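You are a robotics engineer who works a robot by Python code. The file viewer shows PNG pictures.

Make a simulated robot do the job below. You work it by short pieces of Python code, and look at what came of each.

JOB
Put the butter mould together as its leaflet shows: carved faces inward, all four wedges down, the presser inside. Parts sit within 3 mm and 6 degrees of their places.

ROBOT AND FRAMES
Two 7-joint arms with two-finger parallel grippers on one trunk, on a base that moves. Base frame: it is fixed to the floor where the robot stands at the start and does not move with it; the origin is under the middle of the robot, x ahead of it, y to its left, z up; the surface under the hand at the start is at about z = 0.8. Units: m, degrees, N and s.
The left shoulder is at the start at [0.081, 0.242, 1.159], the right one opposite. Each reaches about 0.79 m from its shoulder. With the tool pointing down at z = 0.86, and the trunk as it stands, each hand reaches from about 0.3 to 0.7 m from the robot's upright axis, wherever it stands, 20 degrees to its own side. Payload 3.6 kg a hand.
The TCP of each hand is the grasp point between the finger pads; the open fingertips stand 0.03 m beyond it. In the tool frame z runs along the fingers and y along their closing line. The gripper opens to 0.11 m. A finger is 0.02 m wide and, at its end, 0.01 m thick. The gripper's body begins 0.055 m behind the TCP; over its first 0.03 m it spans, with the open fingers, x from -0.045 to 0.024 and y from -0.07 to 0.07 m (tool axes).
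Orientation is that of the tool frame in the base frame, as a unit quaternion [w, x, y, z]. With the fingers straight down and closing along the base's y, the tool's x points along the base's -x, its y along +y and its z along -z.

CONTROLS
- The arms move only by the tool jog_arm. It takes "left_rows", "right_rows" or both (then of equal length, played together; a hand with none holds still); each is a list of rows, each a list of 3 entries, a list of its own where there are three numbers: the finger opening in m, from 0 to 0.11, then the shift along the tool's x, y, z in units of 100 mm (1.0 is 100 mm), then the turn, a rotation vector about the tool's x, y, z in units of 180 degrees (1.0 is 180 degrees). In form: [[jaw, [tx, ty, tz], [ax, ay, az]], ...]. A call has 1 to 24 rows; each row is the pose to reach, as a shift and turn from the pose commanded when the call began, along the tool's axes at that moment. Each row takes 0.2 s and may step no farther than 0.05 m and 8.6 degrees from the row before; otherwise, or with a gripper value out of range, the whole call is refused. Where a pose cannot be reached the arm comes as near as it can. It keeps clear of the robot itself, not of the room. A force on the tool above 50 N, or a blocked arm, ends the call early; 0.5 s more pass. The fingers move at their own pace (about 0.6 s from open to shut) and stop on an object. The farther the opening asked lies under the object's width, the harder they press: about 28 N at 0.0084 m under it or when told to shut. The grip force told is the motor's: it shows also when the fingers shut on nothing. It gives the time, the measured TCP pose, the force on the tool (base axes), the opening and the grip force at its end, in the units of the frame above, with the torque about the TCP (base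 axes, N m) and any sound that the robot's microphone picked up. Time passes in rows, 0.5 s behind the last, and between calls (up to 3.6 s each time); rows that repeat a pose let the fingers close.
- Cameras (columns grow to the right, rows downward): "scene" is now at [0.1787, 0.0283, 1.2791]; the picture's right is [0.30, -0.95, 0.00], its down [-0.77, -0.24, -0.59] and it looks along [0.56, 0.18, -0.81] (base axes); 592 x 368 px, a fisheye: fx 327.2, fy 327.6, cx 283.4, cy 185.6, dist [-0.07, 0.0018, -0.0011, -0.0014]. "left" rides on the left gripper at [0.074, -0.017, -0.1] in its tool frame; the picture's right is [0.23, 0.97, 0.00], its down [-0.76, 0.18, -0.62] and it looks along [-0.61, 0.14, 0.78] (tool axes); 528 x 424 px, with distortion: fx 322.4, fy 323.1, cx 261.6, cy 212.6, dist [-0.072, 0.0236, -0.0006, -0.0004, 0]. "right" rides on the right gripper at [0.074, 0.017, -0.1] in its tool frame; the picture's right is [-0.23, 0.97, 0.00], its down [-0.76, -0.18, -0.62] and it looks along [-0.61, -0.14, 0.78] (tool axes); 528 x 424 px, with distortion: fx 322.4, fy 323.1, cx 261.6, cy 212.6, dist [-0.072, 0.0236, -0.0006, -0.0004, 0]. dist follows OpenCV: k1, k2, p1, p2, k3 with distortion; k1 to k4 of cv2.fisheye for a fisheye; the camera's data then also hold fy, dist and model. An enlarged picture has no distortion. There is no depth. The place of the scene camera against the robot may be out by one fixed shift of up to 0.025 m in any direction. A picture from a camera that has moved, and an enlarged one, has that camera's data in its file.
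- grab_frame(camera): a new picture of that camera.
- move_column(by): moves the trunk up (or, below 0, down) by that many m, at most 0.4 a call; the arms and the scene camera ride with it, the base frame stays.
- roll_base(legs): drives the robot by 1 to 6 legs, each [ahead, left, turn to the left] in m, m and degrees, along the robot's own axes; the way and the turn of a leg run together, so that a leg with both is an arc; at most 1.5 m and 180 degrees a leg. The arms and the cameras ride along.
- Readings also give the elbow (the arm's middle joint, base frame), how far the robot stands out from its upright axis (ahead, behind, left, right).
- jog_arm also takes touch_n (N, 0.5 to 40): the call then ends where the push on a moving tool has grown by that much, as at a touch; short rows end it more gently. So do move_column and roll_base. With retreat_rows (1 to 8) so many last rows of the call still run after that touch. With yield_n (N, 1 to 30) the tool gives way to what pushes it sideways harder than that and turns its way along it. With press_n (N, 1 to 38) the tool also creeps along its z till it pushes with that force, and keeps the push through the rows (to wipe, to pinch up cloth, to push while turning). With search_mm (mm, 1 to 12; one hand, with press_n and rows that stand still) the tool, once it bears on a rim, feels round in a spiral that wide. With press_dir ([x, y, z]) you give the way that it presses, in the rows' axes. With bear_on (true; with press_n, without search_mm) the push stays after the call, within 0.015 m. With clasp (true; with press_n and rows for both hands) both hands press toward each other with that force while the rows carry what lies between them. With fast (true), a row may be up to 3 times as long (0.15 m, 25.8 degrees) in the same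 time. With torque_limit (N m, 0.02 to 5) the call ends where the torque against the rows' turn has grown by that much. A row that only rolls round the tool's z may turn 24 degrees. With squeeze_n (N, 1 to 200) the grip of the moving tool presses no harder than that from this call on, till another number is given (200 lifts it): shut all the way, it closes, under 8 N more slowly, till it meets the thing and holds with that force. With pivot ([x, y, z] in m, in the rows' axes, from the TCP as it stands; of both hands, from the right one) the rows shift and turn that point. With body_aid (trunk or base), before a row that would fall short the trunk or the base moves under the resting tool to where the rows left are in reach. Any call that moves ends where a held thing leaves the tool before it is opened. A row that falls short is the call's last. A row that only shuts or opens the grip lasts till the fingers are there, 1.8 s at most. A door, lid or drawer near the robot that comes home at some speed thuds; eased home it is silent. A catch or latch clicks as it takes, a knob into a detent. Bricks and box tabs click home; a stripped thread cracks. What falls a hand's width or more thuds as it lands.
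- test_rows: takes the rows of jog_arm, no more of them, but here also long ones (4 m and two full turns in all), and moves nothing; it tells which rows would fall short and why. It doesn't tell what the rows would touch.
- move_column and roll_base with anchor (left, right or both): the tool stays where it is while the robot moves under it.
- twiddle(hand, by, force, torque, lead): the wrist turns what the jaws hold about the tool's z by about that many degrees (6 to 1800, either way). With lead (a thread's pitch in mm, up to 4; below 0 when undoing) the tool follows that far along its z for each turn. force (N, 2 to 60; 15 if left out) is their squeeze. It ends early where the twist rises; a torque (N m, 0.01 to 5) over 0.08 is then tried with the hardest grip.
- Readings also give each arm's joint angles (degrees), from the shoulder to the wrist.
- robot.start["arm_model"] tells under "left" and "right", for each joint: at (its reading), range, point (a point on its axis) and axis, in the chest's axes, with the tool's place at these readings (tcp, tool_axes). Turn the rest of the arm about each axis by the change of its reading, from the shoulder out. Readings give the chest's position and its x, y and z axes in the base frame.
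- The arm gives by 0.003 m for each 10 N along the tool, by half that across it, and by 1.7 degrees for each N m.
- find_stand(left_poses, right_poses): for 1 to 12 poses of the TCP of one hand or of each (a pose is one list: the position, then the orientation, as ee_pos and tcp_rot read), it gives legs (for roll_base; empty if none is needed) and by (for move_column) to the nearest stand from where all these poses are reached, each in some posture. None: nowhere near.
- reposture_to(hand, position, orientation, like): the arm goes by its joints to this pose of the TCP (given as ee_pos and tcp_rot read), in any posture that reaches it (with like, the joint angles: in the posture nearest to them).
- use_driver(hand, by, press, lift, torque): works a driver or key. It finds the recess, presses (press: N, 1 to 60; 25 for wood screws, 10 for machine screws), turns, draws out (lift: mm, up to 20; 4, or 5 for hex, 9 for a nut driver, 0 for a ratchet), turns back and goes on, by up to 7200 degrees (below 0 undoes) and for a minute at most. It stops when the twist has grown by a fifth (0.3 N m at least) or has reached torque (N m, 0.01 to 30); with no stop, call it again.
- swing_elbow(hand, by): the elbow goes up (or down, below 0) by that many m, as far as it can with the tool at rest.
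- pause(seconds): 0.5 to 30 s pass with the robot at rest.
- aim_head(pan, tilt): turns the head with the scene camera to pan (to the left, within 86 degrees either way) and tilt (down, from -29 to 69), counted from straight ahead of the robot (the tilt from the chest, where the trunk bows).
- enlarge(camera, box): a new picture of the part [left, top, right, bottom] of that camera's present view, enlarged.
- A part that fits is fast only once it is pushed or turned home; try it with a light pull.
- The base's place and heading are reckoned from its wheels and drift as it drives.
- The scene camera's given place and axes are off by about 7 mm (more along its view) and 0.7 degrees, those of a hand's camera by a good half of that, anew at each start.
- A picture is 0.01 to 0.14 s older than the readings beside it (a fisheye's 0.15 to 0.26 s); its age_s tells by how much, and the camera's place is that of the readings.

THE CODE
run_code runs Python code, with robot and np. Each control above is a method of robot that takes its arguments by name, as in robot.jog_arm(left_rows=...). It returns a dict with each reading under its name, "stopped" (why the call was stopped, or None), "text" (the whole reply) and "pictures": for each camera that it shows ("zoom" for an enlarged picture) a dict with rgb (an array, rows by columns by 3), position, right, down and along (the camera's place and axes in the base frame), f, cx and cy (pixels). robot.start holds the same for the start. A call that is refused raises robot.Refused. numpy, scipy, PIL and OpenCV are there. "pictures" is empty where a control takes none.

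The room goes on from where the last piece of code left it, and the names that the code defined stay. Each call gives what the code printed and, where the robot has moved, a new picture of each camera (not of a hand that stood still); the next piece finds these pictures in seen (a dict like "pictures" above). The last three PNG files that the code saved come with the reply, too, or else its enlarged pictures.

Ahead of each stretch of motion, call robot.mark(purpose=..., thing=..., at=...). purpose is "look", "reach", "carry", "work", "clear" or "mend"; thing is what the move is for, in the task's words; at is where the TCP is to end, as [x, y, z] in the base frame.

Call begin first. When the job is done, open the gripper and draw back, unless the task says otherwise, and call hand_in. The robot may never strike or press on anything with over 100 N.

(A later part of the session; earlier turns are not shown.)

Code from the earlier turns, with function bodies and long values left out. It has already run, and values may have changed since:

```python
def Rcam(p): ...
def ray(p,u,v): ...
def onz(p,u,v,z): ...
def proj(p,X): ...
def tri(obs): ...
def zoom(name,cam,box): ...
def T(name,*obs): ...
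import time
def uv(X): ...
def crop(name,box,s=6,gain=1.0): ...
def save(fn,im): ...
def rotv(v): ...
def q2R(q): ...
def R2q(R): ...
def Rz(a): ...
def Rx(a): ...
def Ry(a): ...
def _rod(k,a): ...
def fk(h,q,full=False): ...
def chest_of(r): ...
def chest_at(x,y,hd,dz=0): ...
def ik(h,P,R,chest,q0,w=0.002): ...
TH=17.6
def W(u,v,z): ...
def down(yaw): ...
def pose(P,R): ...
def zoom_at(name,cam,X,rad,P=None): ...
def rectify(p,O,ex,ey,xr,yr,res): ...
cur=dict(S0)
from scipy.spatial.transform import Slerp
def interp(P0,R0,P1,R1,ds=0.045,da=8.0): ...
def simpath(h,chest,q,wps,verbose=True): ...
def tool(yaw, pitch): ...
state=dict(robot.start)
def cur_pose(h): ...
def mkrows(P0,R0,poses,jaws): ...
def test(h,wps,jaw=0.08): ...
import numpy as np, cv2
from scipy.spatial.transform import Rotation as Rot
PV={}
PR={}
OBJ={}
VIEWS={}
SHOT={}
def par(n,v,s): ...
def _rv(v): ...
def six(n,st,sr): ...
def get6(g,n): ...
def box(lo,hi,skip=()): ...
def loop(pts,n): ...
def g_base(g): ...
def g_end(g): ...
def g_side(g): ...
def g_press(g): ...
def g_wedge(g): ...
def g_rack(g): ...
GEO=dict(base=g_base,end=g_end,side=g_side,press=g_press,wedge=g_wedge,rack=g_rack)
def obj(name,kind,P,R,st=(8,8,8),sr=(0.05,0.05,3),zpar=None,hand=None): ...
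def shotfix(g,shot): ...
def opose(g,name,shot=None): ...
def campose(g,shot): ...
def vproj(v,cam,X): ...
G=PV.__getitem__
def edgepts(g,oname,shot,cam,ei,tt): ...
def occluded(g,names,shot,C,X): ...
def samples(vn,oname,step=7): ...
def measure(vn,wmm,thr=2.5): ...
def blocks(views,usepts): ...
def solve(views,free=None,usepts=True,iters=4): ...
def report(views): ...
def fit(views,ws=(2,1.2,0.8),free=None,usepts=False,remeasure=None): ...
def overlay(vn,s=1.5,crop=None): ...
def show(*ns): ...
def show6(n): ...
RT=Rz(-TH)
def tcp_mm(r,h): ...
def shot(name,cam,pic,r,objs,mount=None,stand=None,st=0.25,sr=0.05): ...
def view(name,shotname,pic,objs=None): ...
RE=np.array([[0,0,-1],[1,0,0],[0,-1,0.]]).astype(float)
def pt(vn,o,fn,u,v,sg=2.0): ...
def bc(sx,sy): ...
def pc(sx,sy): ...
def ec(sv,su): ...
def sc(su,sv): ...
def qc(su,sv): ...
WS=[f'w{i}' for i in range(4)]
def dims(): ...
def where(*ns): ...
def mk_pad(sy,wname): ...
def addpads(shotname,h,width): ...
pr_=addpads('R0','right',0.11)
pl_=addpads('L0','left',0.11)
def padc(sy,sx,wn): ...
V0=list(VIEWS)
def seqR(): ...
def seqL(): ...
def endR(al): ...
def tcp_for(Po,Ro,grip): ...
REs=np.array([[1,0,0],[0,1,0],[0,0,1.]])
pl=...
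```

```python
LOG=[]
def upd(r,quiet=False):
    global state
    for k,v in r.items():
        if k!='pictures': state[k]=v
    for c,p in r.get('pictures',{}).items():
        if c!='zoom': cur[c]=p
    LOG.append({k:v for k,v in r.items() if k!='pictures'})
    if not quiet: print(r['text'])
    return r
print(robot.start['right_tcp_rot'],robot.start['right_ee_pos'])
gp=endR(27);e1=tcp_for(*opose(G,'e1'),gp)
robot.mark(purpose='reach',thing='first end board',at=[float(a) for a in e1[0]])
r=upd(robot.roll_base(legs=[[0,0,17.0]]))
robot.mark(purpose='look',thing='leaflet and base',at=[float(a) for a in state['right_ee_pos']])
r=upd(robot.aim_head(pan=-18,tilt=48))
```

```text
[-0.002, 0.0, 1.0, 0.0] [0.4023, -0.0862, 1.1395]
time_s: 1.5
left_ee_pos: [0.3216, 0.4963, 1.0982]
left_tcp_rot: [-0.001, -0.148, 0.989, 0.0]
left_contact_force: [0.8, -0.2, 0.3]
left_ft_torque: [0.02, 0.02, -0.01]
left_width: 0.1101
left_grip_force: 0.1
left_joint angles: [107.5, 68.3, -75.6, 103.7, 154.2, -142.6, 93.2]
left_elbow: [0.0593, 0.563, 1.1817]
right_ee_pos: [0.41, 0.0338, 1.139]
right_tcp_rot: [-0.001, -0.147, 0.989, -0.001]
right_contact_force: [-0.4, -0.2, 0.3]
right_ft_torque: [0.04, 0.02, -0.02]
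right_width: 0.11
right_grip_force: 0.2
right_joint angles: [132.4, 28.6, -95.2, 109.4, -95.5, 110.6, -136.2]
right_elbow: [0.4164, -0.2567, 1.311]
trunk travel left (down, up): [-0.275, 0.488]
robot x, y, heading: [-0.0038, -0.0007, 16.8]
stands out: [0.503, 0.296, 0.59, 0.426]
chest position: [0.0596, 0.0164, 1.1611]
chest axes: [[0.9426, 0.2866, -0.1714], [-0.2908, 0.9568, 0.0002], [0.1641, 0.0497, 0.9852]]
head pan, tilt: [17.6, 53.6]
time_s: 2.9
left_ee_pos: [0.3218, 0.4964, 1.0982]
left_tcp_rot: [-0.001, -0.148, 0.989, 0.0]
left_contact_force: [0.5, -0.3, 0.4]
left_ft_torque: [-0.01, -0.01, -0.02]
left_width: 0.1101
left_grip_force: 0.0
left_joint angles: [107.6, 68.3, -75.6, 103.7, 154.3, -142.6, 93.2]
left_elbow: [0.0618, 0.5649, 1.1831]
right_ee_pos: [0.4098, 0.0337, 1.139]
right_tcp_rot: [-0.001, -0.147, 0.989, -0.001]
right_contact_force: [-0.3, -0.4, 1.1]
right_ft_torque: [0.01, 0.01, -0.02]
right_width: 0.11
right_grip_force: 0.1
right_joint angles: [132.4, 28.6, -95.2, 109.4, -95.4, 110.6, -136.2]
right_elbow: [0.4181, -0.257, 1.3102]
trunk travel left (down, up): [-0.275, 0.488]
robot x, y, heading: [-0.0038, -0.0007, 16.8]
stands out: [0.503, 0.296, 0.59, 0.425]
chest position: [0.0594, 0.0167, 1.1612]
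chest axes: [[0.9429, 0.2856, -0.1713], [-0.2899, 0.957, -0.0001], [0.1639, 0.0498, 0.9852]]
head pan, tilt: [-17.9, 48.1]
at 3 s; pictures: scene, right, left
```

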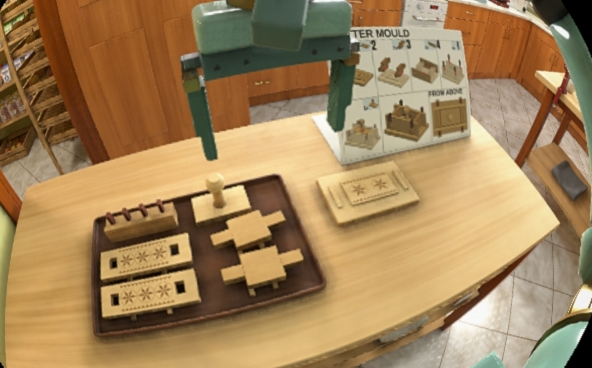

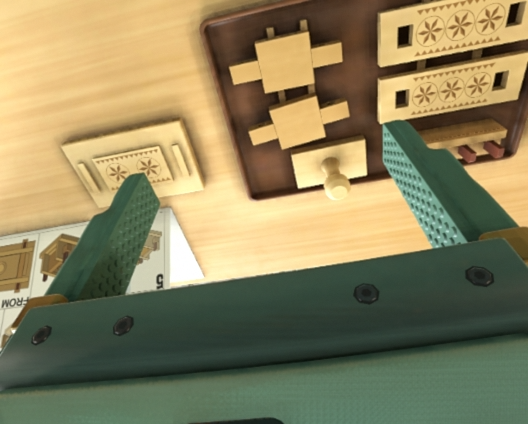

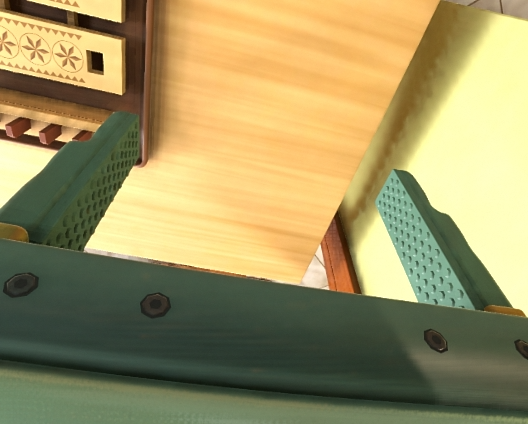

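```python
cur.update(seen)
zoom('L1','scene',[335,20,480,165]);zoom('L2','scene',[368,30,440,100]);zoom('L3','scene',[405,30,475,100])
```

```text
at 3 s; pictures: 057_zoom.png, 058_zoom.png, 059_zoom.png
```

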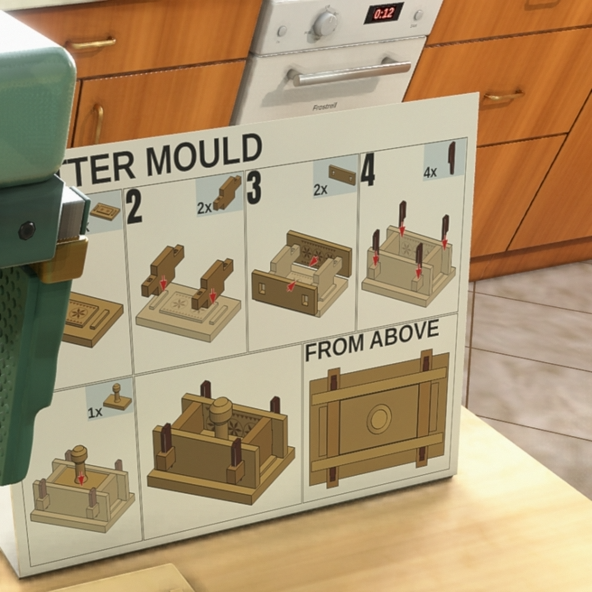

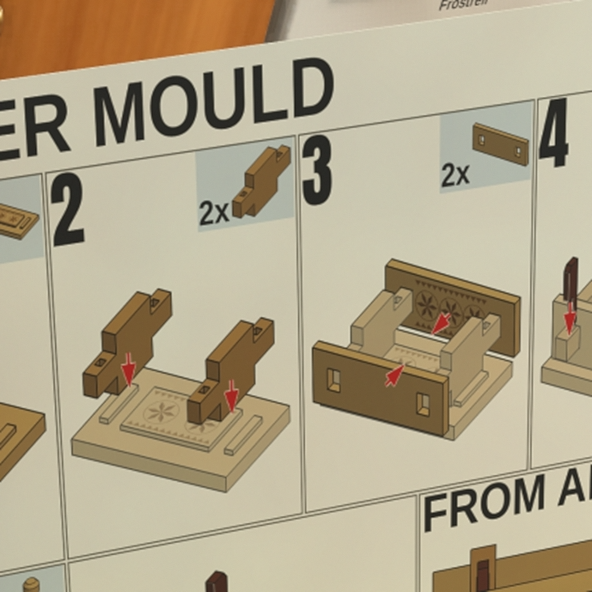

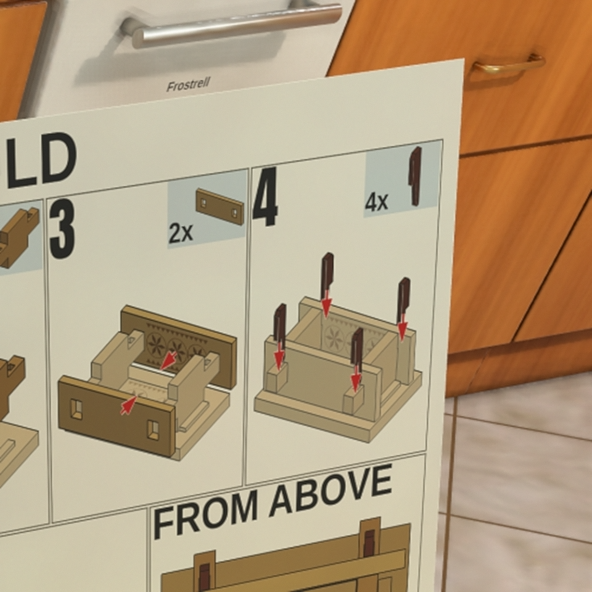

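```python
def rawproj(shotname,X):
    # pixel in the raw picture of true points X (table mm)
    s=SHOT[shotname];P,R,k=campose(G,shotname);c=(np.atleast_2d(X)-P)@R;c=c[c[:,2]>5]
    if len(c)==0: return np.zeros((0,2))
    p=dict(s['raw']);p.update(position=np.zeros(3),right=[1,0,0],down=[0,1,0],along=[0,0,1])
    c=c[np.hypot(c[:,0],c[:,1])/c[:,2]<(2.5 if s['cam']=='scene' else 1.3)]
    return proj(p,c) if len(c) else np.zeros((0,2))
def corners(o,shotname):
    P,R=opose(G,o,shotname);E=np.array(GEO[OBJ[o]['kind']](G)[0],float)
    X=np.vstack([E[:,:3]+(E[:,3:6]-E[:,:3])*t for t in (0,.25,.5,.75,1)]);return X@R.T+P
def zv(name,shotname,box,objs=None):
    s=SHOT[shotname];H_,W_=s['raw']['rgb'].shape[:2]
    b=[int(max(0,box[0])),int(max(0,box[1])),int(min(W_,box[2])),int(min(H_,box[3]))]
    if b[2]-b[0]<12 or b[3]-b[1]<12: return None
    view(name,shotname,zoom(name,s['cam'],b),objs);return name
def zpts(name,shotname,X,objs=None,m=8,minw=70):
    px=rawproj(shotname,X)
    H_,W_=SHOT[shotname]['raw']['rgb'].shape[:2];lim=H_ if SHOT[shotname]['cam']=='scene' else 310
    px=px[(px[:,0]>-5)&(px[:,0]<W_+5)&(px[:,1]>-5)&(px[:,1]<lim)]
    if len(px)<1: return None
    lo=px.min(0)-m;hi=px.max(0)+m;c=(lo+hi)/2;w=np.maximum(hi-lo,[minw,minw*0.8])/2
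    return zv(name,shotname,[c[0]-w[0],c[1]-w[1],c[0]+w[0],c[1]+w[1]],objs)
MOUNT={'scene':'m.scene1','left':'m.left','right':'m.right'};STAND=['st1']
six('st1',0,0)
def cap(tag,cam,objs,groups,pads=True):
    r=robot.grab_frame(camera=cam);pic=r['pictures'][cam];cur[cam]=pic
    shot(tag,cam,pic,state,objs,mount=MOUNT[cam],stand=STAND[0]);SHOT[tag]['raw']=pic
    if cam!='scene' and pads: SHOT[tag]['pads']=addpads(tag,cam,state[cam+'_width'])
    out=[]
    for gr in groups:
        gr=[gr] if isinstance(gr,str) else gr
        n=zpts(tag+'.'+gr[0],tag,np.vstack([corners(o,tag) for o in gr]),gr)
        if n: out.append(n)
    return out
def sheet(fn,vs,s=1.0,cols=2,raw=False):
    ims=[(cv2.resize(VIEWS[v]['rgb'],None,fx=s,fy=s,interpolation=cv2.INTER_CUBIC) if raw else overlay(v,s)) for v in vs];h_=max(i.shape[0] for i in ims);w_=max(i.shape[1] for i in ims)
    ims=[np.pad(i,((0,h_-i.shape[0]),(0,w_-i.shape[1]),(0,0))) for i in ims]
    cols=min(cols,len(ims))
    while len(ims)%cols: ims.append(np.zeros_like(ims[0]))
    save(fn,np.vstack([np.hstack(ims[i:i+cols]) for i in range(0,len(ims),cols)]))
six('m.scene1',10,0.4)
for a in 'tr':
    for k in 'xyz': n='m.scene1.'+a+k;par(n,PV['m.scene.'+a+k],PR[n][1])
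for k,s in (('tx',4),('ty',4),('rz',0.5)): par('st0.'+k,0,s)
ALL=['base','e1','e2','s1','s2','pr','rk']+WS
vS=cap('S1','scene',ALL,['base',['e1','e2'],['s1','s2'],'pr',['rk']+WS])
vR=cap('R1','right',ALL,['base',['e1','e2'],['s1','s2'],'pr',WS+['rk']])
vL=cap('L1_','left',ALL,[['s1','s2'],WS+['rk']])
sheet('a.png',vS[:4],0.9);sheet('b.png',vR[:4]+vL,0.9,3)
```

```text
at 3 s; pictures: a.png, b.png
```

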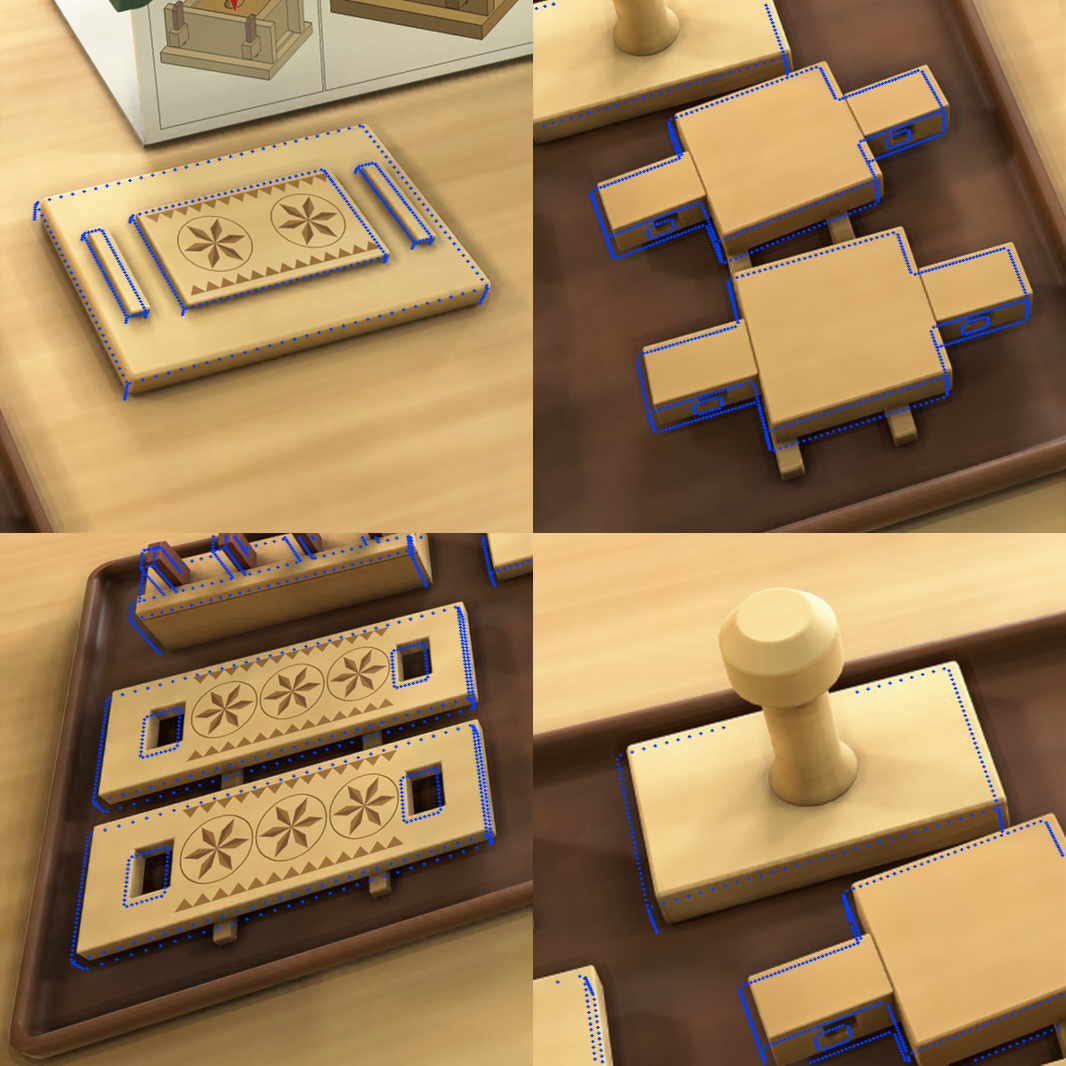

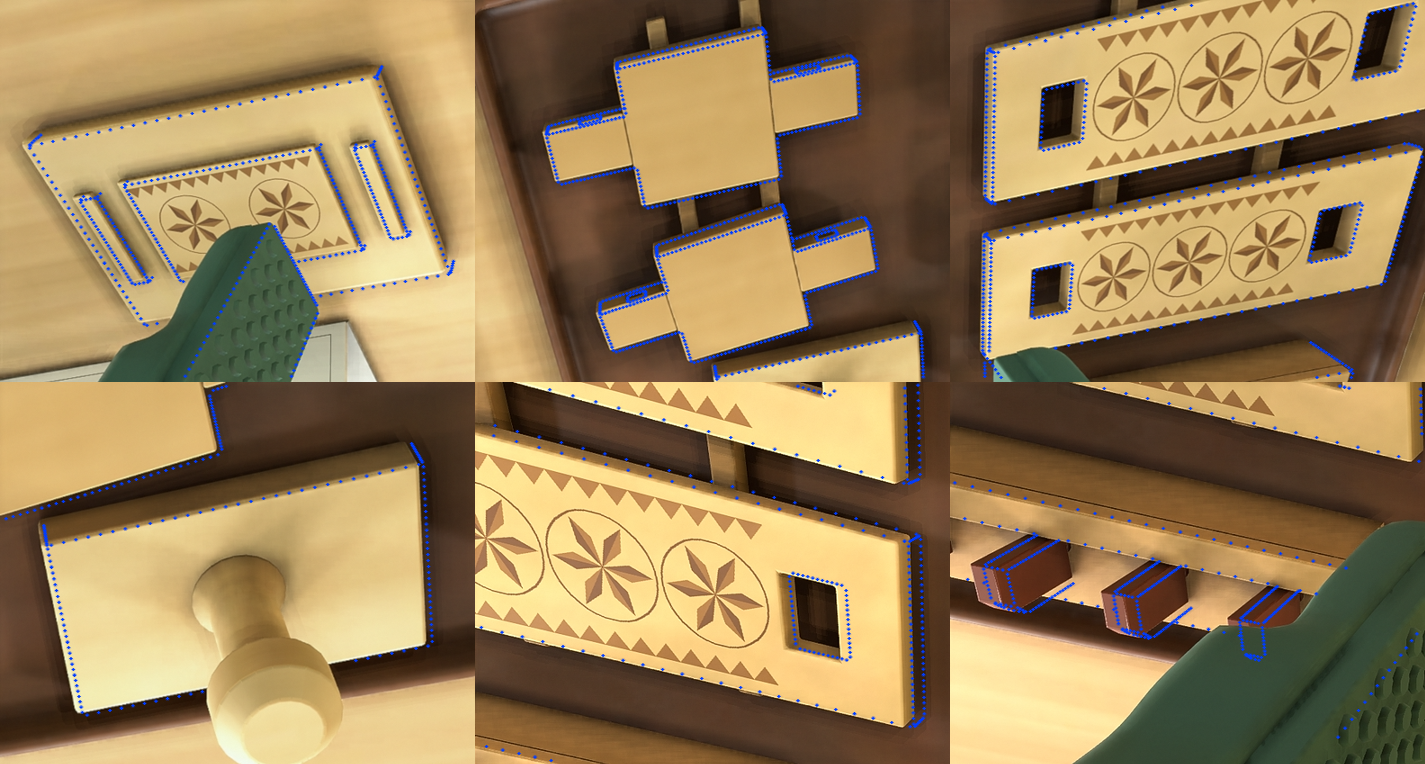

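```python
def align(shotname,vs,ws=(5,3.5,2.5,1.5,1.0),extra=(),st=4,sr=0.5):
    names=[shotname+'.'+a+k for a in 'tr' for k in 'xyz'];old={n:PR[n] for n in names}
    for n in names: PR[n]=(0,st if '.t' in n[-3:] else sr)
    pads=[o for o in SHOT[shotname]['objs'] if o.startswith('pad')]
    fit(vs,ws=ws,free=lambda n:n in names or any(n.startswith(e+'.') for e in extra))
    PR.update(old)
align('S1',vS);align('R1',vR);align('L1_',vL)
for s in ('S1','R1','L1_'): show6(s)
VA=list(VIEWS)
t=time.time();solve(VA,usepts=False,iters=5);fit(VA,ws=(0.8,0.6));print(time.time()-t)
def summary(objs=None):
    dims();where(*(objs or [o for o in OBJ if not o.startswith('pad')]));show('padX','padY','padZ','padW');print({c:round(PV['f.'+c],4) for c in MOUNT})
    for n in MOUNT.values(): show6(n)
summary();show6('st0')
for s in SHOT: show6(s)
report(vS+vR+vL)
```

```text
S1.tx=-1.08(0.22) S1.ty=2.07(0.13) S1.tz=-0.07(0.19) S1.rx=-0.06(0.01) S1.ry=0.09(0.03) S1.rz=0.24(0.01)
R1.tx=1.40(0.20) R1.ty=0.51(0.08) R1.tz=-1.53(0.10) R1.rx=0.09(0.01) R1.ry=-0.10(0.04) R1.rz=0.26(0.01)
L1_.tx=-0.60(0.52) L1_.ty=3.62(0.48) L1_.tz=-0.46(0.48) L1_.rx=-0.06(0.10) L1_.ry=0.01(0.10) L1_.rz=0.04(0.04)
34.28991508483887
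zT=803.76(2.28) zRail=11.95(1.58) bW=118.56(0.24) bL=187.85(0.31) bH=14.10(1.58) pW=62.36(0.19) pL=107.86(0.22) pH=5.76(0.07) rIn=71.13(0.13) rOut=81.36(0.14) rL=54.78(0.19)
eL=63.05(0.08) eT=15.70(0.08) eH=59.15(0.10) eTip=67.60(0.09) tH=21.78(0.06) hIn=43.30(0.08) hOut=52.75(0.09) hW=8.14(0.17)
sL=182.84(0.23) sT=11.33(0.09) sH=59.43(0.11) mC=62.66(0.08) mW=17.43(0.05) mH=23.53(0.06) mWb=18.00(3.00) mHb=23.00(3.00)
qW=61.63(0.18) qL=107.32(0.15) qH=14.70(1.85) wW=15.99(0.07) wT=6.88(0.07) wC=4.24(0.06) wD=5.07(0.10) zW=873.49(1.72) kW=37.43(0.14) kL=146.90(0.21) kH=30.28(6.00) kLipW=11.28(0.12) kLipH=7.21(0.09)
bev.base=0.57(0.26) bev.end=0.07(0.09) bev.side=0.26(0.15) bev.press=0.45(0.27) bev.wedge=0.71(0.11) bev.rack=-0.49(0.22) bev.pad-1.R0right=0.50(-1.00) bev.pad1.R0right=0.50(-1.00) bev.pad-1.L0left=0.50(-1.00) bev.pad1.L0left=0.50(-1.00) bev.pad-1.R1right=0.50(-1.00) bev.pad1.R1right=0.50(-1.00) bev.pad-1.L1_left=0.50(-1.00) bev.pad1.L1_left=0.50(-1.00)
base [ 523.68 -321.99  817.86] rot [ 0.    0.   -1.22] sd [1.22 0.6  0.  ]
e1 [428.25 -68.7  823.57] rot [ 0.    0.   -1.69] sd [1.05 0.31 0.  ]
e2 [507.45 -67.07 823.57] rot [ 0.    0.   -1.18] sd [1.12 0.31 0.  ]
s1 [432.41 136.7  821.38] rot [ 0.    0.   -1.75] sd [1.02 0.22 0.  ]
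s2 [507.88 134.33 821.38] rot [ 0.    0.   -1.72] sd [1.09 0.22 0.  ]
pr [586.14 -31.63 807.95] rot [0.   0.   0.05] sd [1.2 0.3 0. ]
rk [569.72 133.52 839.19] rot [ 0.    0.   -1.78] sd [1.15 0.24 1.75]
w0 [581.45 187.01 873.49] rot [-0.28 -2.58 -2.06] sd [1.15 0.26 0.  ]
w1 [580.32 151.17 873.49] rot [-0.09 -2.77 -2.01] sd [1.15 0.24 0.  ]
w2 [579.2  115.38 873.49] rot [-0.2  -2.74 -2.01] sd [1.15 0.24 0.  ]
w3 [578.06  79.32 873.49] rot [-0.   -2.73 -0.97] sd [1.16 0.24 0.  ]
padX=0.03(0.30) padY=0.53(0.66) padZ=29.53(1.32) padW=19.59(0.25)
{'scene': np.float64(1.0007), 'left': np.float64(0.9992), 'right': np.float64(0.9999)}
m.scene1.tx=-5.91(0.46) m.scene1.ty=-3.24(0.95) m.scene1.tz=-17.26(1.52) m.scene1.rx=0.01(0.07) m.scene1.ry=-0.21(0.07) m.scene1.rz=0.93(0.06)
m.left.tx=-2.30(0.17) m.left.ty=0.23(0.79) m.left.tz=7.32(1.54) m.left.rx=-0.28(0.07) m.left.ry=-0.32(0.06) m.left.rz=0.11(0.04)
m.right.tx=0.29(0.17) m.right.ty=-0.65(0.79) m.right.tz=-2.76(1.60) m.right.rx=-0.09(0.06) m.right.ry=0.17(0.05) m.right.rz=-0.16(0.04)
st0.tx=-0.97(0.34) st0.ty=0.73(0.51) st0.tz=0.00(-1.00) st0.rx=0.00(-1.00) st0.ry=0.00(-1.00) st0.rz=-0.26(0.05)
S0.tx=-0.00(0.25) S0.ty=0.00(0.25) S0.tz=0.01(0.25) S0.rx=0.01(0.05) S0.ry=-0.00(0.05) S0.rz=-0.00(0.05)
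L0.tx=-0.04(0.23) L0.ty=-0.36(0.23) L0.tz=0.34(0.20) L0.rx=-0.05(0.04) L0.ry=0.00(0.04) L0.rz=0.04(0.04)
R0.tx=0.03(0.23) R0.ty=0.36(0.23) R0.tz=0.20(0.20) R0.rx=0.01(0.04) R0.ry=-0.00(0.04) R0.rz=-0.00(0.04)
S1.tx=-0.00(0.25) S1.ty=0.00(0.25) S1.tz=-0.00(0.25) S1.rx=-0.00(0.05) S1.ry=-0.00(0.05) S1.rz=0.00(0.05)
R1.tx=0.15(0.23) R1.ty=-0.39(0.23) R1.tz=-0.70(0.18) R1.rx=0.00(0.03) R1.ry=-0.01(0.04) R1.rz=-0.01(0.04)
L1_.tx=-0.16(0.23) L1_.ty=0.38(0.23) L1_.tz=0.15(0.21) L1_.rx=0.05(0.04) L1_.ry=0.01(0.04) L1_.rz=-0.05(0.04)
S1.base base:320/0.17
S1.e1 e1:277/0.04 e2:275/0.06
S1.s1 s1:187/0.09 s2:180/0.09
S1.pr pr:122/0.05
S1.rk rk:129/0.12 w0:44/0.09 w1:47/0.07 w2:47/0.09 w3:46/0.08
R1.base base:270/0.13
R1.e1 e1:191/0.12 e2:181/0.05
R1.s1 s1:131/0.05 s2:179/0.08
R1.pr pr:122/0.04
R1.w0 w0:36/0.10 w1:39/0.10 rk:54/0.06
L1_.s1 s1:44/0.11 s2:139/0.07
L1_.w0 w0:28/0.10 w1:50/0.11 w2:50/0.12 rk:49/0.04
at 3 s; pictures: none, as the robot has not moved
```

```python
def dims():
    show('zT','zRail','bW','bL','bH','pW','pL','pH','rIn','rOut','rL');show('eL','eT','eH','eTip','tH','hIn','hOut','hW');show('sL','sT','sH','mC','mW','mH','mWb','mHb');show('qW','qL','qH','wW','wT','wC','wD','zW');show(*['bev.'+k for k in ('base','end','side','press','wedge')])
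def plan(P0,R0,wps,ds=0.042,da=7.5,blend=0.8,ease=True,nmin=2):
    # smooth path through way points, sampled into rows
    pts=[(P0,R0)]+list(wps);L=[]
    for (a,Ra),(b,Rb) in zip(pts,pts[1:]):
        L.append(max(np.linalg.norm(b-a)/ds,np.degrees(Rot.from_matrix(Rb@Ra.T).magnitude())/da,1e-6))
    S=np.r_[0,np.cumsum(L)];sl=Slerp(S,Rot.from_matrix([p[1] for p in pts]));PP=np.array([p[0] for p in pts])
    def lin(s): s=np.clip(s,0,S[-1]);return np.stack([np.interp(s,S,PP[:,i]) for i in range(3)],-1),sl(s)
    def at(s):
        w=min(blend,s,S[-1]-s)
        if w<1e-4 or len(wps)==1: p,r=lin(np.array([s]));return p[0],r[0].as_matrix()
        p,r=lin(s+np.linspace(-w,w,9));return p.mean(0),r.mean().as_matrix()
    tot=S[-1]
    if ease and tot>2.2:
        n=int(np.ceil(tot+1.5));w=np.ones(n);w[0]=0.5;w[-1]=0.35;w[-2]=0.7
    else: n=max(nmin,int(np.ceil(tot)));w=np.ones(n)
    ss=np.cumsum(w)/w.sum()*tot
    return [at(s) for s in ss]
CMD={}
def start_pose(h): return CMD[h] if CMD.get(h) is not None else cur_pose(h)
JAW={'left':0.11,'right':0.11}
def brief(r,hs):
    for h in hs:
        P,R=cur_pose(h);print(h,'t',r['time_s'],'uvz',np.round(uv(P)*1000,1),'F(uvz)',np.round(uv(r[h+'_contact_force']),1),'T',np.round(uv(r[h+'_ft_torque']),2),'w',r[h+'_width'],'grip',r[h+'_grip_force'],'q',r[h+'_joint angles'])
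    if r['stopped']: print('STOPPED',r['stopped'])
    known=('time_s','left_','right_','trunk','robot x','stands','chest','head')
    for l in r['text'].split('\n'):
        if not l.startswith(known): print('  >',l)
def run(paths,jaws=None,check=True,dry=False,**kw):
    # paths: hand -> list of poses; jaws: hand -> list or end value
    n=max(len(p) for p in paths.values());J={}
    for h in paths:
        paths[h]=list(paths[h])+[paths[h][-1]]*(n-len(paths[h]));j=(jaws or {}).get(h,JAW[h])
        J[h]=list(j)+[j[-1]]*(n-len(j)) if isinstance(j,(list,tuple,np.ndarray)) else list(np.linspace(JAW[h],j,min(n,6)+1)[1:])+[j]*max(0,n-6)
    if check:
        idx=np.unique(np.round(np.linspace(0,n-1,min(n,24))).astype(int))
        t=robot.test_rows(**{h+'_rows':mkrows(*start_pose(h),[paths[h][i] for i in idx],[J[h][i] for i in idx]) for h in paths})
        if 'fall short' in t['text'] or dry: print('TEST:',n,'rows;',t['text'])
        if 'would fall short' in t['text'] or dry: return None
    k=int(np.ceil(n/24));cuts=np.round(np.linspace(0,n,k+1)).astype(int)
    for a,b in zip(cuts,cuts[1:]):
        r=upd(robot.jog_arm(**{h+'_rows':mkrows(*start_pose(h),paths[h][a:b],J[h][a:b]) for h in paths},**kw),True)
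        for h in paths: JAW[h]=J[h][b-1];CMD[h]=None if r['stopped'] else paths[h][b-1]
        if r['stopped']: break
    brief(r,list(paths))
    for h in paths:
        P,R=cur_pose(h);Pt,Rt=paths[h][-1];print('  off aim mm',np.round(uv(P-Pt)*1000,2),'deg',np.round(np.degrees(uv(Rot.from_matrix(R@Rt.T).as_rotvec())),2))
    return r
def go(h,wps,jaw=None,pk={},**kw): return run({h:plan(*start_pose(h),wps,**pk)},None if jaw is None else {h:jaw},**kw)
def mark(p,thing,P): robot.mark(purpose=p,thing=thing,at=[float(a) for a in P])
AL=27
def endR(al):
    Rl=RE.T@RT@tool(0,al);d=Rl[:,2];a=np.radians(al)
    tip=np.array([0,3.0,11+2.5+10*np.cos(a)]);return tip-PV['padZ']*d,Rl
gp=endR(AL);e1=tcp_for(*opose(G,'e1'),gp);pre=(e1[0]-0.05*e1[1][:,2],e1[1])
print(uv(e1[0]),uv(pre[0]))
pl=tcp_for(np.array([525,-258,847.]),REs,gp);pr=tcp_for(np.array([525,-384,847.]),REs,gp)
test('right',[pre,e1,(e1[0]+[0,0,0.06],e1[1]),(pl[0]+[0,0,0.04],pl[1]),pl,(pl[0]+[0,0,0.06],pl[1]),tcp_for(*opose(G,'e2'),gp),(pr[0]+[0,0,0.05],pr[1]),pr])
```

```text
[ 0.3925 -0.0676  0.8469] [ 0.3698 -0.067   0.8914]
every row is in reach
at 3 s; pictures: scene
```

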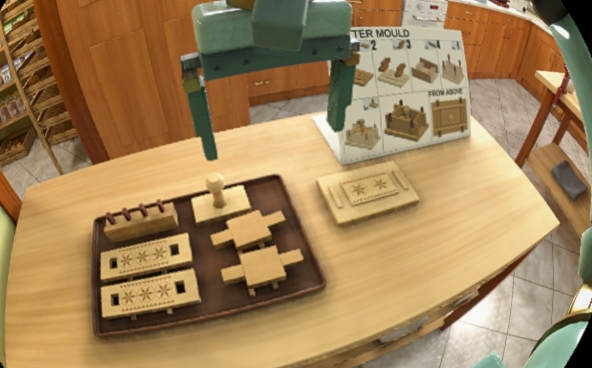

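```python
mark('reach','first end board',e1[0])
r=go('right',[pre],jaw=0.082)
vR=cap('R2','right',ALL,['e1','e2','pr',['s1','s2'],'base'])
print(vR)
sheet('a.png',vR[:4],1.2)
```

```text
right t 4.8 uvz [369.9 -66.9 893. ] F(uvz) [-0.7  0.3  0.2] T [-0.    0.03 -0.03] w 0.082 grip 0.1 q [110.1, 14.2, -120.7, 134.2, -154.6, 94.3, -79.4]
  > right joints allow a turn about the tool's z of: [260.0, -150.0]
  off aim mm [0.13 0.1  1.57] deg [-0.09 -0.08  0.15]
['R2.e1', 'R2.e2', 'R2.pr', 'R2.s1', 'R2.base']
at 5 s; pictures: scene, right, a.png
```

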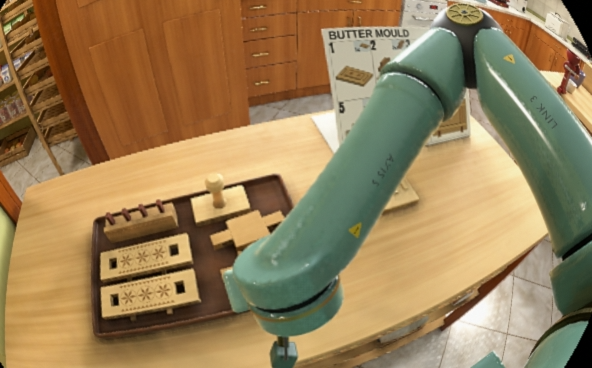

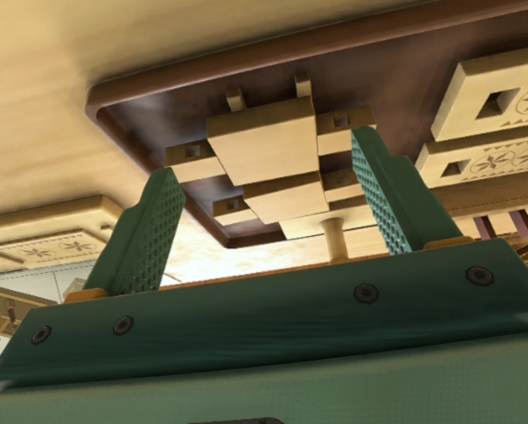

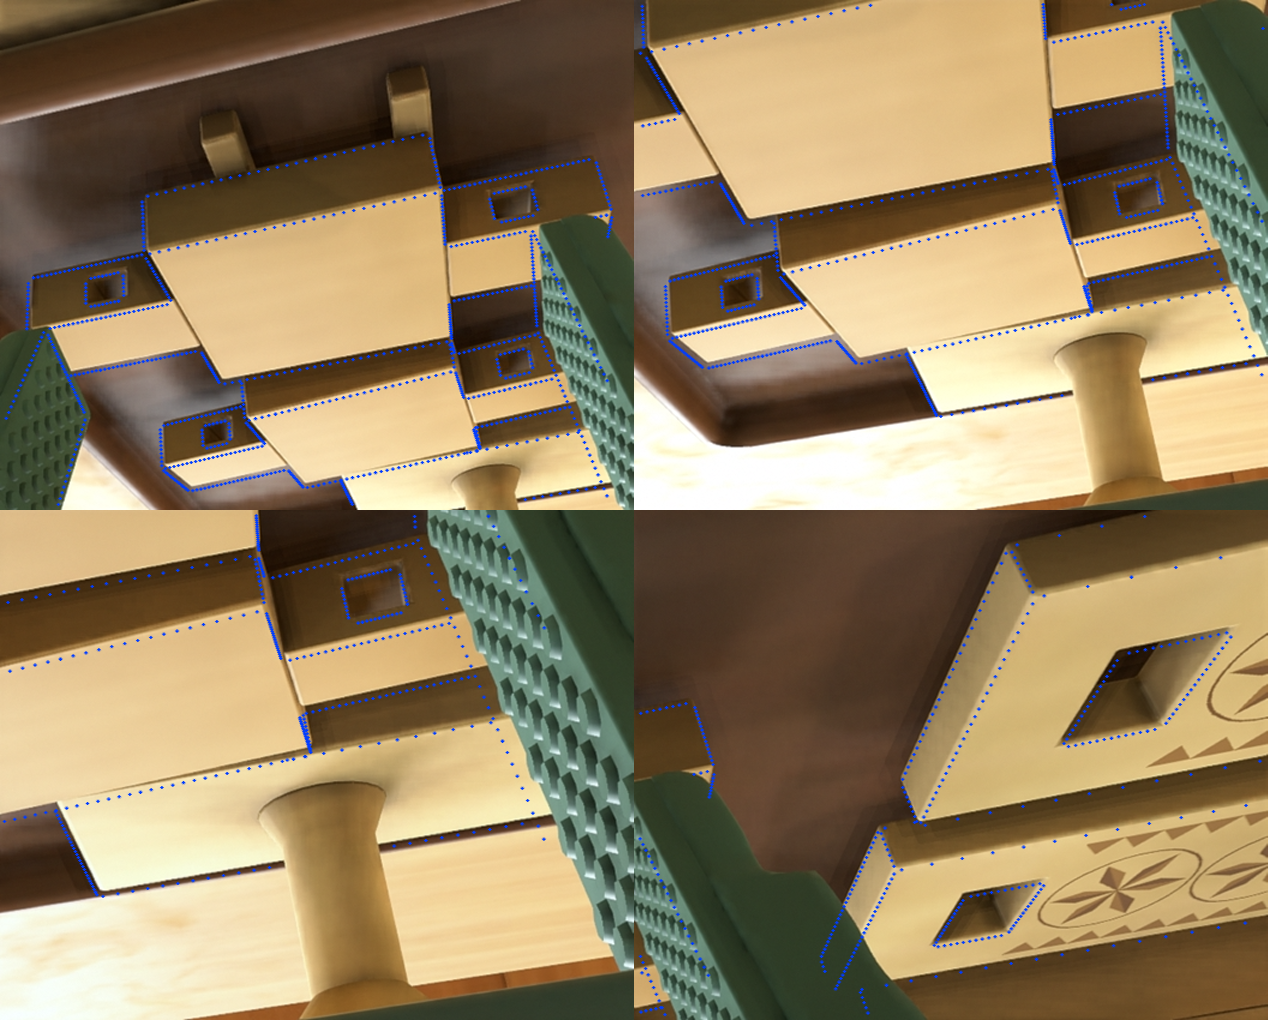

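```python
for s,d in SHOT.items():
    if d['cam']!='scene':
        Pt,Rt=d['tcp'][d['cam']];Rm=Rt.T@d['R'];print(s,np.round(Rt.T@(d['P']-Pt),2),np.round(Rot.from_matrix(Rm).as_euler('ZXZ',degrees=True),3))
def local(o,shotname,pts):
    P,R=opose(G,o,shotname);return np.array(pts,float)@R.T+P
h1=zpts('R2.h1','R2',local('e1','R2',[[48,0,11]]),['e1'],minw=60);h2=zpts('R2.h2','R2',local('e1','R2',[[-48,0,11]]),['e1'],minw=60)
def padviews(tag):
    return [n for n in (zpts(tag+'.p%d'%i,tag,corners(p,tag),[p]) for i,p in enumerate(SHOT[tag]['pads'])) if n]
vP=padviews('R2')
sheet('a.png',[h1,h2],1.3,raw=True)
VA=list(VIEWS)
align('R2',vR+[h1,h2],ws=(2,1.5,1.0))
for n in vP: measure(n,2.0)
solve(VA,usepts=False,iters=4);fit(VA,ws=(1.0,0.6),remeasure=vR+vP+[h1,h2])
summary(['base','e1','e2'])
for s in ('R0','R1','R2'): show6(s)
show('open.R2right','open.R0right');report(vR+vP+[h1,h2])
sheet('b.png',vP+[h1,h2],1.1)
```

```text
L0 [  74.4  -16.7 -100.9] [-103.013   38.472  179.946]
R0 [ 73.6   16.2  -99.61] [ -76.926   38.777 -179.987]
R1 [  73.64   16.92 -101.86] [ -76.888   38.547 -179.884]
L1_ [ 73.38 -18.67 -99.76] [-102.803   38.542  179.853]
R2 [  73.75   17.19 -100.4 ] [ -76.957   38.523 -179.97 ]
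zT=802.38(1.70) zRail=11.92(1.57) bW=119.03(0.19) bL=188.50(0.22) bH=13.83(1.57) pW=62.55(0.17) pL=108.20(0.18) pH=5.79(0.06) rIn=71.35(0.10) rOut=81.60(0.10) rL=54.90(0.17)
eL=63.28(0.05) eT=15.68(0.06) eH=59.41(0.07) eTip=67.78(0.05) tH=21.90(0.05) hIn=43.35(0.05) hOut=52.97(0.06) hW=8.43(0.08)
sL=183.38(0.13) sT=11.41(0.07) sH=59.66(0.09) mC=62.86(0.05) mW=17.47(0.05) mH=23.63(0.05) mWb=18.00(3.00) mHb=23.00(3.00)
qW=62.02(0.17) qL=107.68(0.10) qH=14.75(1.84) wW=16.06(0.07) wT=6.90(0.07) wC=4.28(0.06) wD=5.14(0.09) zW=872.41(0.67)
bev.base=0.50(0.25) bev.end=0.13(0.08) bev.side=0.34(0.12) bev.press=0.65(0.26) bev.wedge=0.71(0.11)
base [ 525.74 -323.21  816.22] rot [ 0.    0.   -1.21] sd [0.61 0.35 0.  ]
e1 [429.61 -69.16 822.14] rot [ 0.    0.   -1.62] sd [0.5  0.18 0.  ]
e2 [509.1  -67.45 822.14] rot [ 0.    0.   -1.12] sd [0.51 0.2  0.  ]
padX=-0.54(0.29) padY=0.74(0.25) padZ=28.90(0.90) padW=19.67(0.14)
{'scene': np.float64(1.0008), 'left': np.float64(1.0), 'right': np.float64(1.0016)}
m.scene1.tx=-5.24(0.43) m.scene1.ty=-3.00(0.70) m.scene1.tz=-16.89(0.86) m.scene1.rx=0.09(0.06) m.scene1.ry=-0.27(0.07) m.scene1.rz=0.91(0.06)
m.left.tx=-2.79(0.16) m.left.ty=0.91(0.58) m.left.tz=6.89(0.63) m.left.rx=-0.33(0.07) m.left.ry=-0.19(0.05) m.left.rz=0.11(0.04)
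m.right.tx=-0.28(0.15) m.right.ty=-0.78(0.55) m.right.tz=-3.05(0.65) m.right.rx=-0.17(0.04) m.right.ry=0.22(0.05) m.right.rz=-0.20(0.04)
R0.tx=0.10(0.23) R0.ty=0.12(0.22) R0.tz=0.07(0.19) R0.rx=0.02(0.03) R0.ry=-0.01(0.04) R0.rz=-0.04(0.04)
R1.tx=0.44(0.22) R1.ty=-0.36(0.18) R1.tz=-0.77(0.17) R1.rx=0.01(0.03) R1.ry=-0.04(0.04) R1.rz=-0.01(0.03)
R2.tx=-0.24(0.23) R2.ty=-0.29(0.17) R2.tz=0.82(0.22) R2.rx=-0.04(0.03) R2.ry=0.03(0.04) R2.rz=-0.04(0.03)
open.R2right=82.44(0.12) open.R0right=109.52(0.13)
R2.e1 e1:260/0.06
R2.e2 e2:243/0.08
R2.pr pr:64/0.12
R2.s1 s1:116/0.15 s2:81/0.12
R2.base base:137/0.18
R2.p0 pad-1.R2right:50/0.33
R2.p1 pad1.R2right:57/0.25
R2.h1 e1:167/0.04
R2.h2 e1:186/0.05
at 5 s; pictures: a.png, b.png
```

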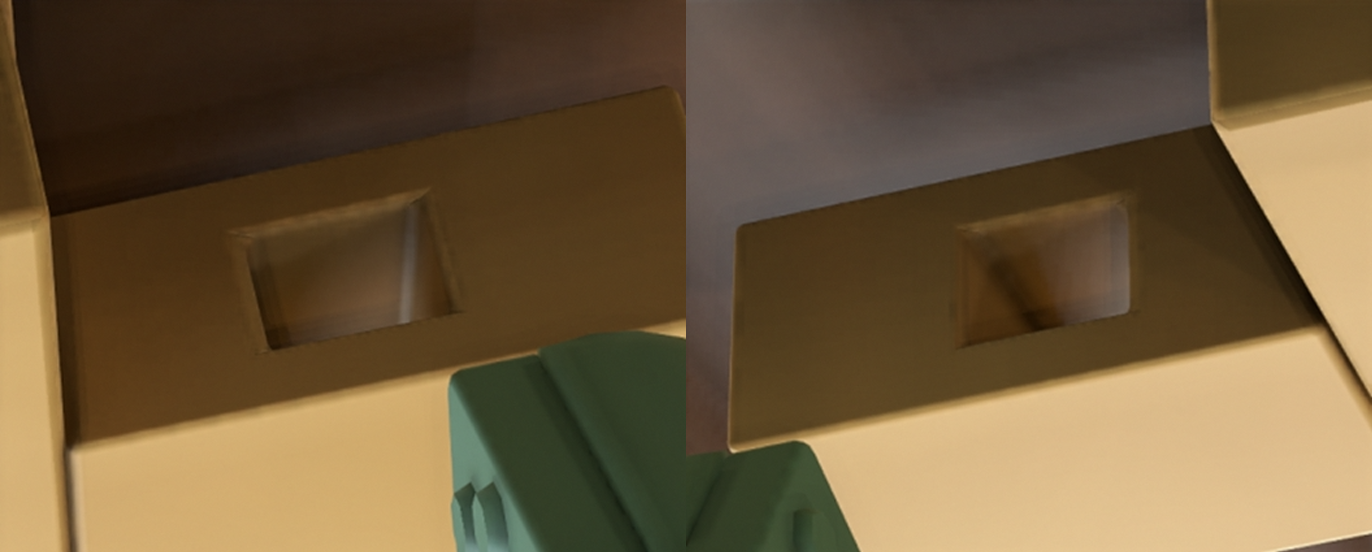

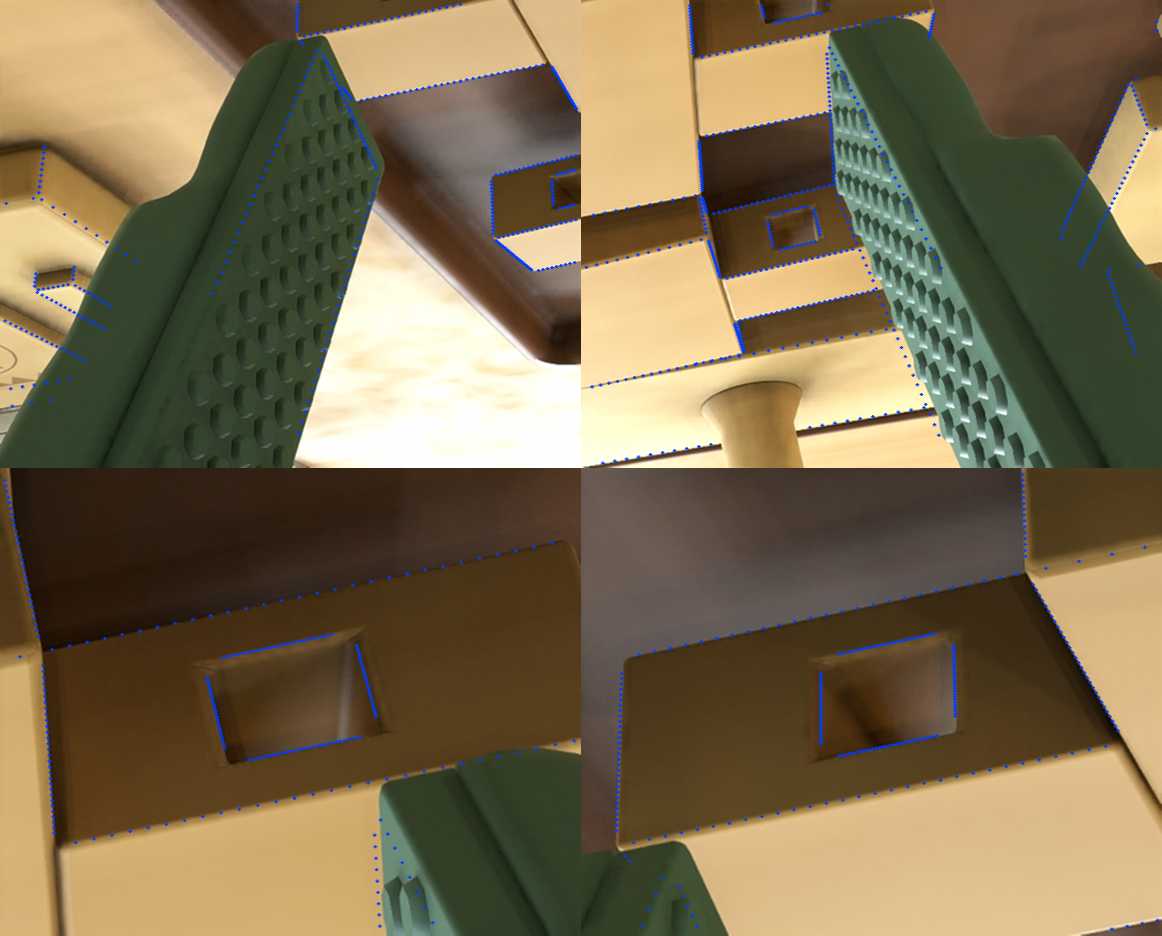

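```python
NOM={'right':(np.array([73.8,17.1,-100.4]),Rot.from_euler('ZXZ',[-76.95,38.53,180],degrees=True).as_matrix()),'left':(np.array([73.8,-17.1,-100.4]),Rot.from_euler('ZXZ',[-103.05,38.53,180],degrees=True).as_matrix())}
def fixshot(name):
    d=SHOT[name];h=d['cam']
    if h=='scene': return
    pm,Rm=NOM[h];Rt=d['R']@Rm.T;Pt=d['P']-Rt@pm
    d.setdefault('read',d['tcp'][h]);Pr,Rr=d['read']
    # the mean of the two noisy readings is the prior of the hand's pose
    Pt=(Pt+Pr)/2;Rt=Rot.from_matrix([Rt,Rr]).mean(weights=[2,1]).as_matrix()
    d['tcp'][h]=(Pt,Rt);d['piv']=Pt;d['P']=Pt+Rt@pm;d['R']=Rt@Rm
    for k in 'xyz': PR[name+'.t'+k]=(0,0.5);PR[name+'.r'+k]=(0,0.08)
for s in SHOT: fixshot(s)
_shot=shot
def shot(name,*a,**k): _shot(name,*a,**k);fixshot(name)
solve(VA,usepts=False,iters=5)
padv=[v for v in VA if VIEWS[v]['objs'] and VIEWS[v]['objs'][0].startswith('pad')]
fit(VA,ws=(1.5,0.8,0.5),remeasure=padv)
summary(['base','e1','e2'])
for s in ('R0','R1','R2','L0','L1_'): show6(s)
show('open.R2right','open.R0right');report(padv)
sheet('b.png',vP,1.1)
```

```text
zT=802.98(1.81) zRail=11.97(1.57) bW=118.96(0.22) bL=188.51(0.28) bH=13.99(1.57) pW=62.54(0.18) pL=108.22(0.20) pH=5.81(0.06) rIn=71.32(0.12) rOut=81.60(0.13) rL=54.92(0.18)
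eL=63.31(0.08) eT=15.71(0.06) eH=59.41(0.09) eTip=67.81(0.08) tH=21.91(0.05) hIn=43.37(0.06) hOut=52.99(0.08) hW=8.45(0.08)
sL=183.52(0.20) sT=11.38(0.07) sH=59.67(0.10) mC=62.91(0.07) mW=17.48(0.05) mH=23.63(0.06) mWb=18.00(3.00) mHb=23.00(3.00)
qW=61.98(0.17) qL=107.71(0.14) qH=14.82(1.84) wW=16.05(0.07) wT=6.90(0.07) wC=4.27(0.06) wD=5.11(0.10) zW=873.03(0.95)
bev.base=0.56(0.25) bev.end=0.14(0.08) bev.side=0.31(0.12) bev.press=0.61(0.25) bev.wedge=0.70(0.11)
base [ 525.87 -323.07  816.98] rot [ 0.    0.   -1.09] sd [0.81 0.55 0.  ]
e1 [429.38 -69.26 822.81] rot [ 0.    0.   -1.51] sd [0.66 0.34 0.  ]
e2 [508.85 -67.37 822.81] rot [ 0.    0.   -1.02] sd [0.69 0.35 0.  ]
padX=-0.07(0.29) padY=0.61(0.29) padZ=28.65(1.05) padW=19.61(0.14)
{'scene': np.float64(1.0007), 'left': np.float64(0.9998), 'right': np.float64(1.0)}
m.scene1.tx=-4.50(0.54) m.scene1.ty=-3.90(0.79) m.scene1.tz=-17.54(1.09) m.scene1.rx=0.04(0.06) m.scene1.ry=-0.35(0.07) m.scene1.rz=0.82(0.07)
m.left.tx=-2.12(0.20) m.left.ty=0.58(0.68) m.left.tz=6.03(0.85) m.left.rx=-0.29(0.08) m.left.ry=-0.23(0.07) m.left.rz=0.05(0.04)
m.right.tx=-0.83(0.18) m.right.ty=0.34(0.66) m.right.tz=-3.11(0.89) m.right.rx=-0.14(0.05) m.right.ry=0.26(0.06) m.right.rz=-0.20(0.04)
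R0.tx=0.10(0.43) R0.ty=0.01(0.43) R0.tz=-0.38(0.32) R0.rx=-0.03(0.04) R0.ry=-0.00(0.06) R0.rz=-0.03(0.06)
R1.tx=0.31(0.39) R1.ty=-0.29(0.34) R1.tz=-0.41(0.29) R1.rx=0.03(0.04) R1.ry=-0.03(0.05) R1.rz=0.03(0.05)
R2.tx=-0.46(0.41) R2.ty=0.15(0.33) R2.tz=0.57(0.38) R2.rx=-0.06(0.04) R2.ry=0.05(0.05) R2.rz=0.03(0.05)
L0.tx=-0.10(0.43) L0.ty=-0.02(0.43) L0.tz=0.35(0.30) L0.rx=-0.04(0.06) L0.ry=-0.00(0.06) L0.rz=0.02(0.06)
L1_.tx=0.12(0.43) L1_.ty=0.11(0.42) L1_.tz=-0.18(0.36) L1_.rx=0.03(0.06) L1_.ry=0.00(0.07) L1_.rz=-0.04(0.06)
open.R2right=81.98(0.13) open.R0right=109.96(0.13)
f1 pad-1.R0right:79/0.03
f2 pad1.R0right:81/0.03
f3 pad-1.L0left:76/0.04
f4 pad1.L0left:82/0.01
R2.p0 pad-1.R2right:72/0.03
R2.p1 pad1.R2right:85/0.04
at 5 s; pictures: b.png
```

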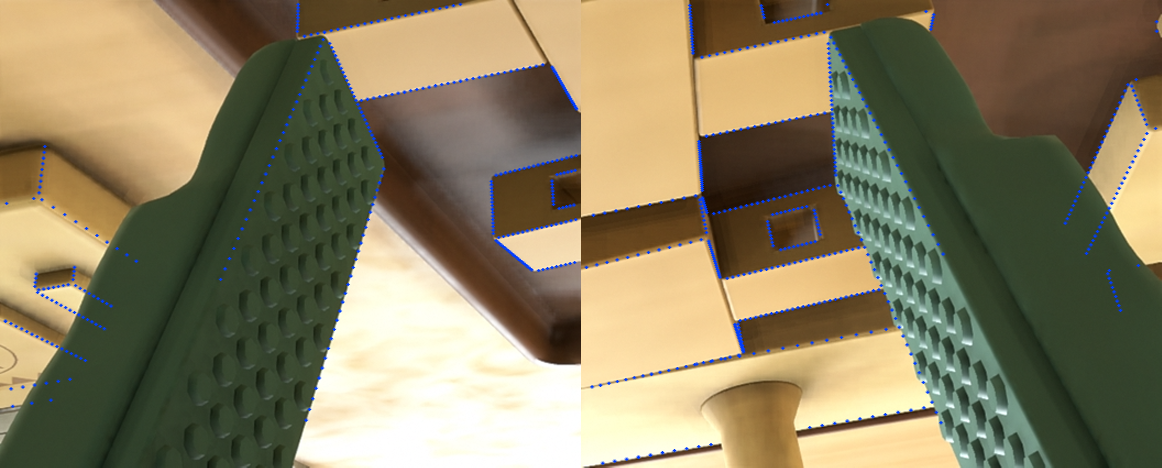

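```python
def true_tcp(tag,h=None):
    s=SHOT[tag];h=h or s['cam'];Pt,Rt=s['tcp'][h];c,t,Rs=shotfix(G,tag);return c+Rs@(Pt-c)+t,Rs@Rt
def toW(P,R): return W(*(np.array(P)/1000)),Rz(TH)@R
def sync(tag):
    h=SHOT[tag]['cam'];new=toW(*true_tcp(tag));old=start_pose(h)
    print('sync',np.round(uv(new[0]-old[0])*1000,2),np.round(np.degrees(uv(Rot.from_matrix(new[1]@old[1].T).as_rotvec())),2));CMD[h]=new
sync('R2')
gp=endR(AL);e1=tcp_for(*opose(G,'e1'),gp)
path=plan(*start_pose('right'),[e1],ds=0.02)
n=len(path);jw=list(np.linspace(0.082,0.074,n))
r=run({'right':path+[e1]*2},{'right':jw+[0.074,0.05]})
```

```text
sync [-0.31  0.31  2.14] [-0.13 -0.03  0.18]
right t 6.7 uvz [392.9 -67.5 843.4] F(uvz) [-0.3 -0.1  0.1] T [-0.01  0.06 -0.03] w 0.0625 grip 27.9 q [104.1, 14.5, -124.8, 126.6, -159.4, 89.3, -80.4]
  > right joints allow a turn about the tool's z of: [260.0, -130.0]
  off aim mm [-1.08  0.87 -1.93] deg [0.06 0.12 0.  ]
at 7 s; pictures: scene, right
```

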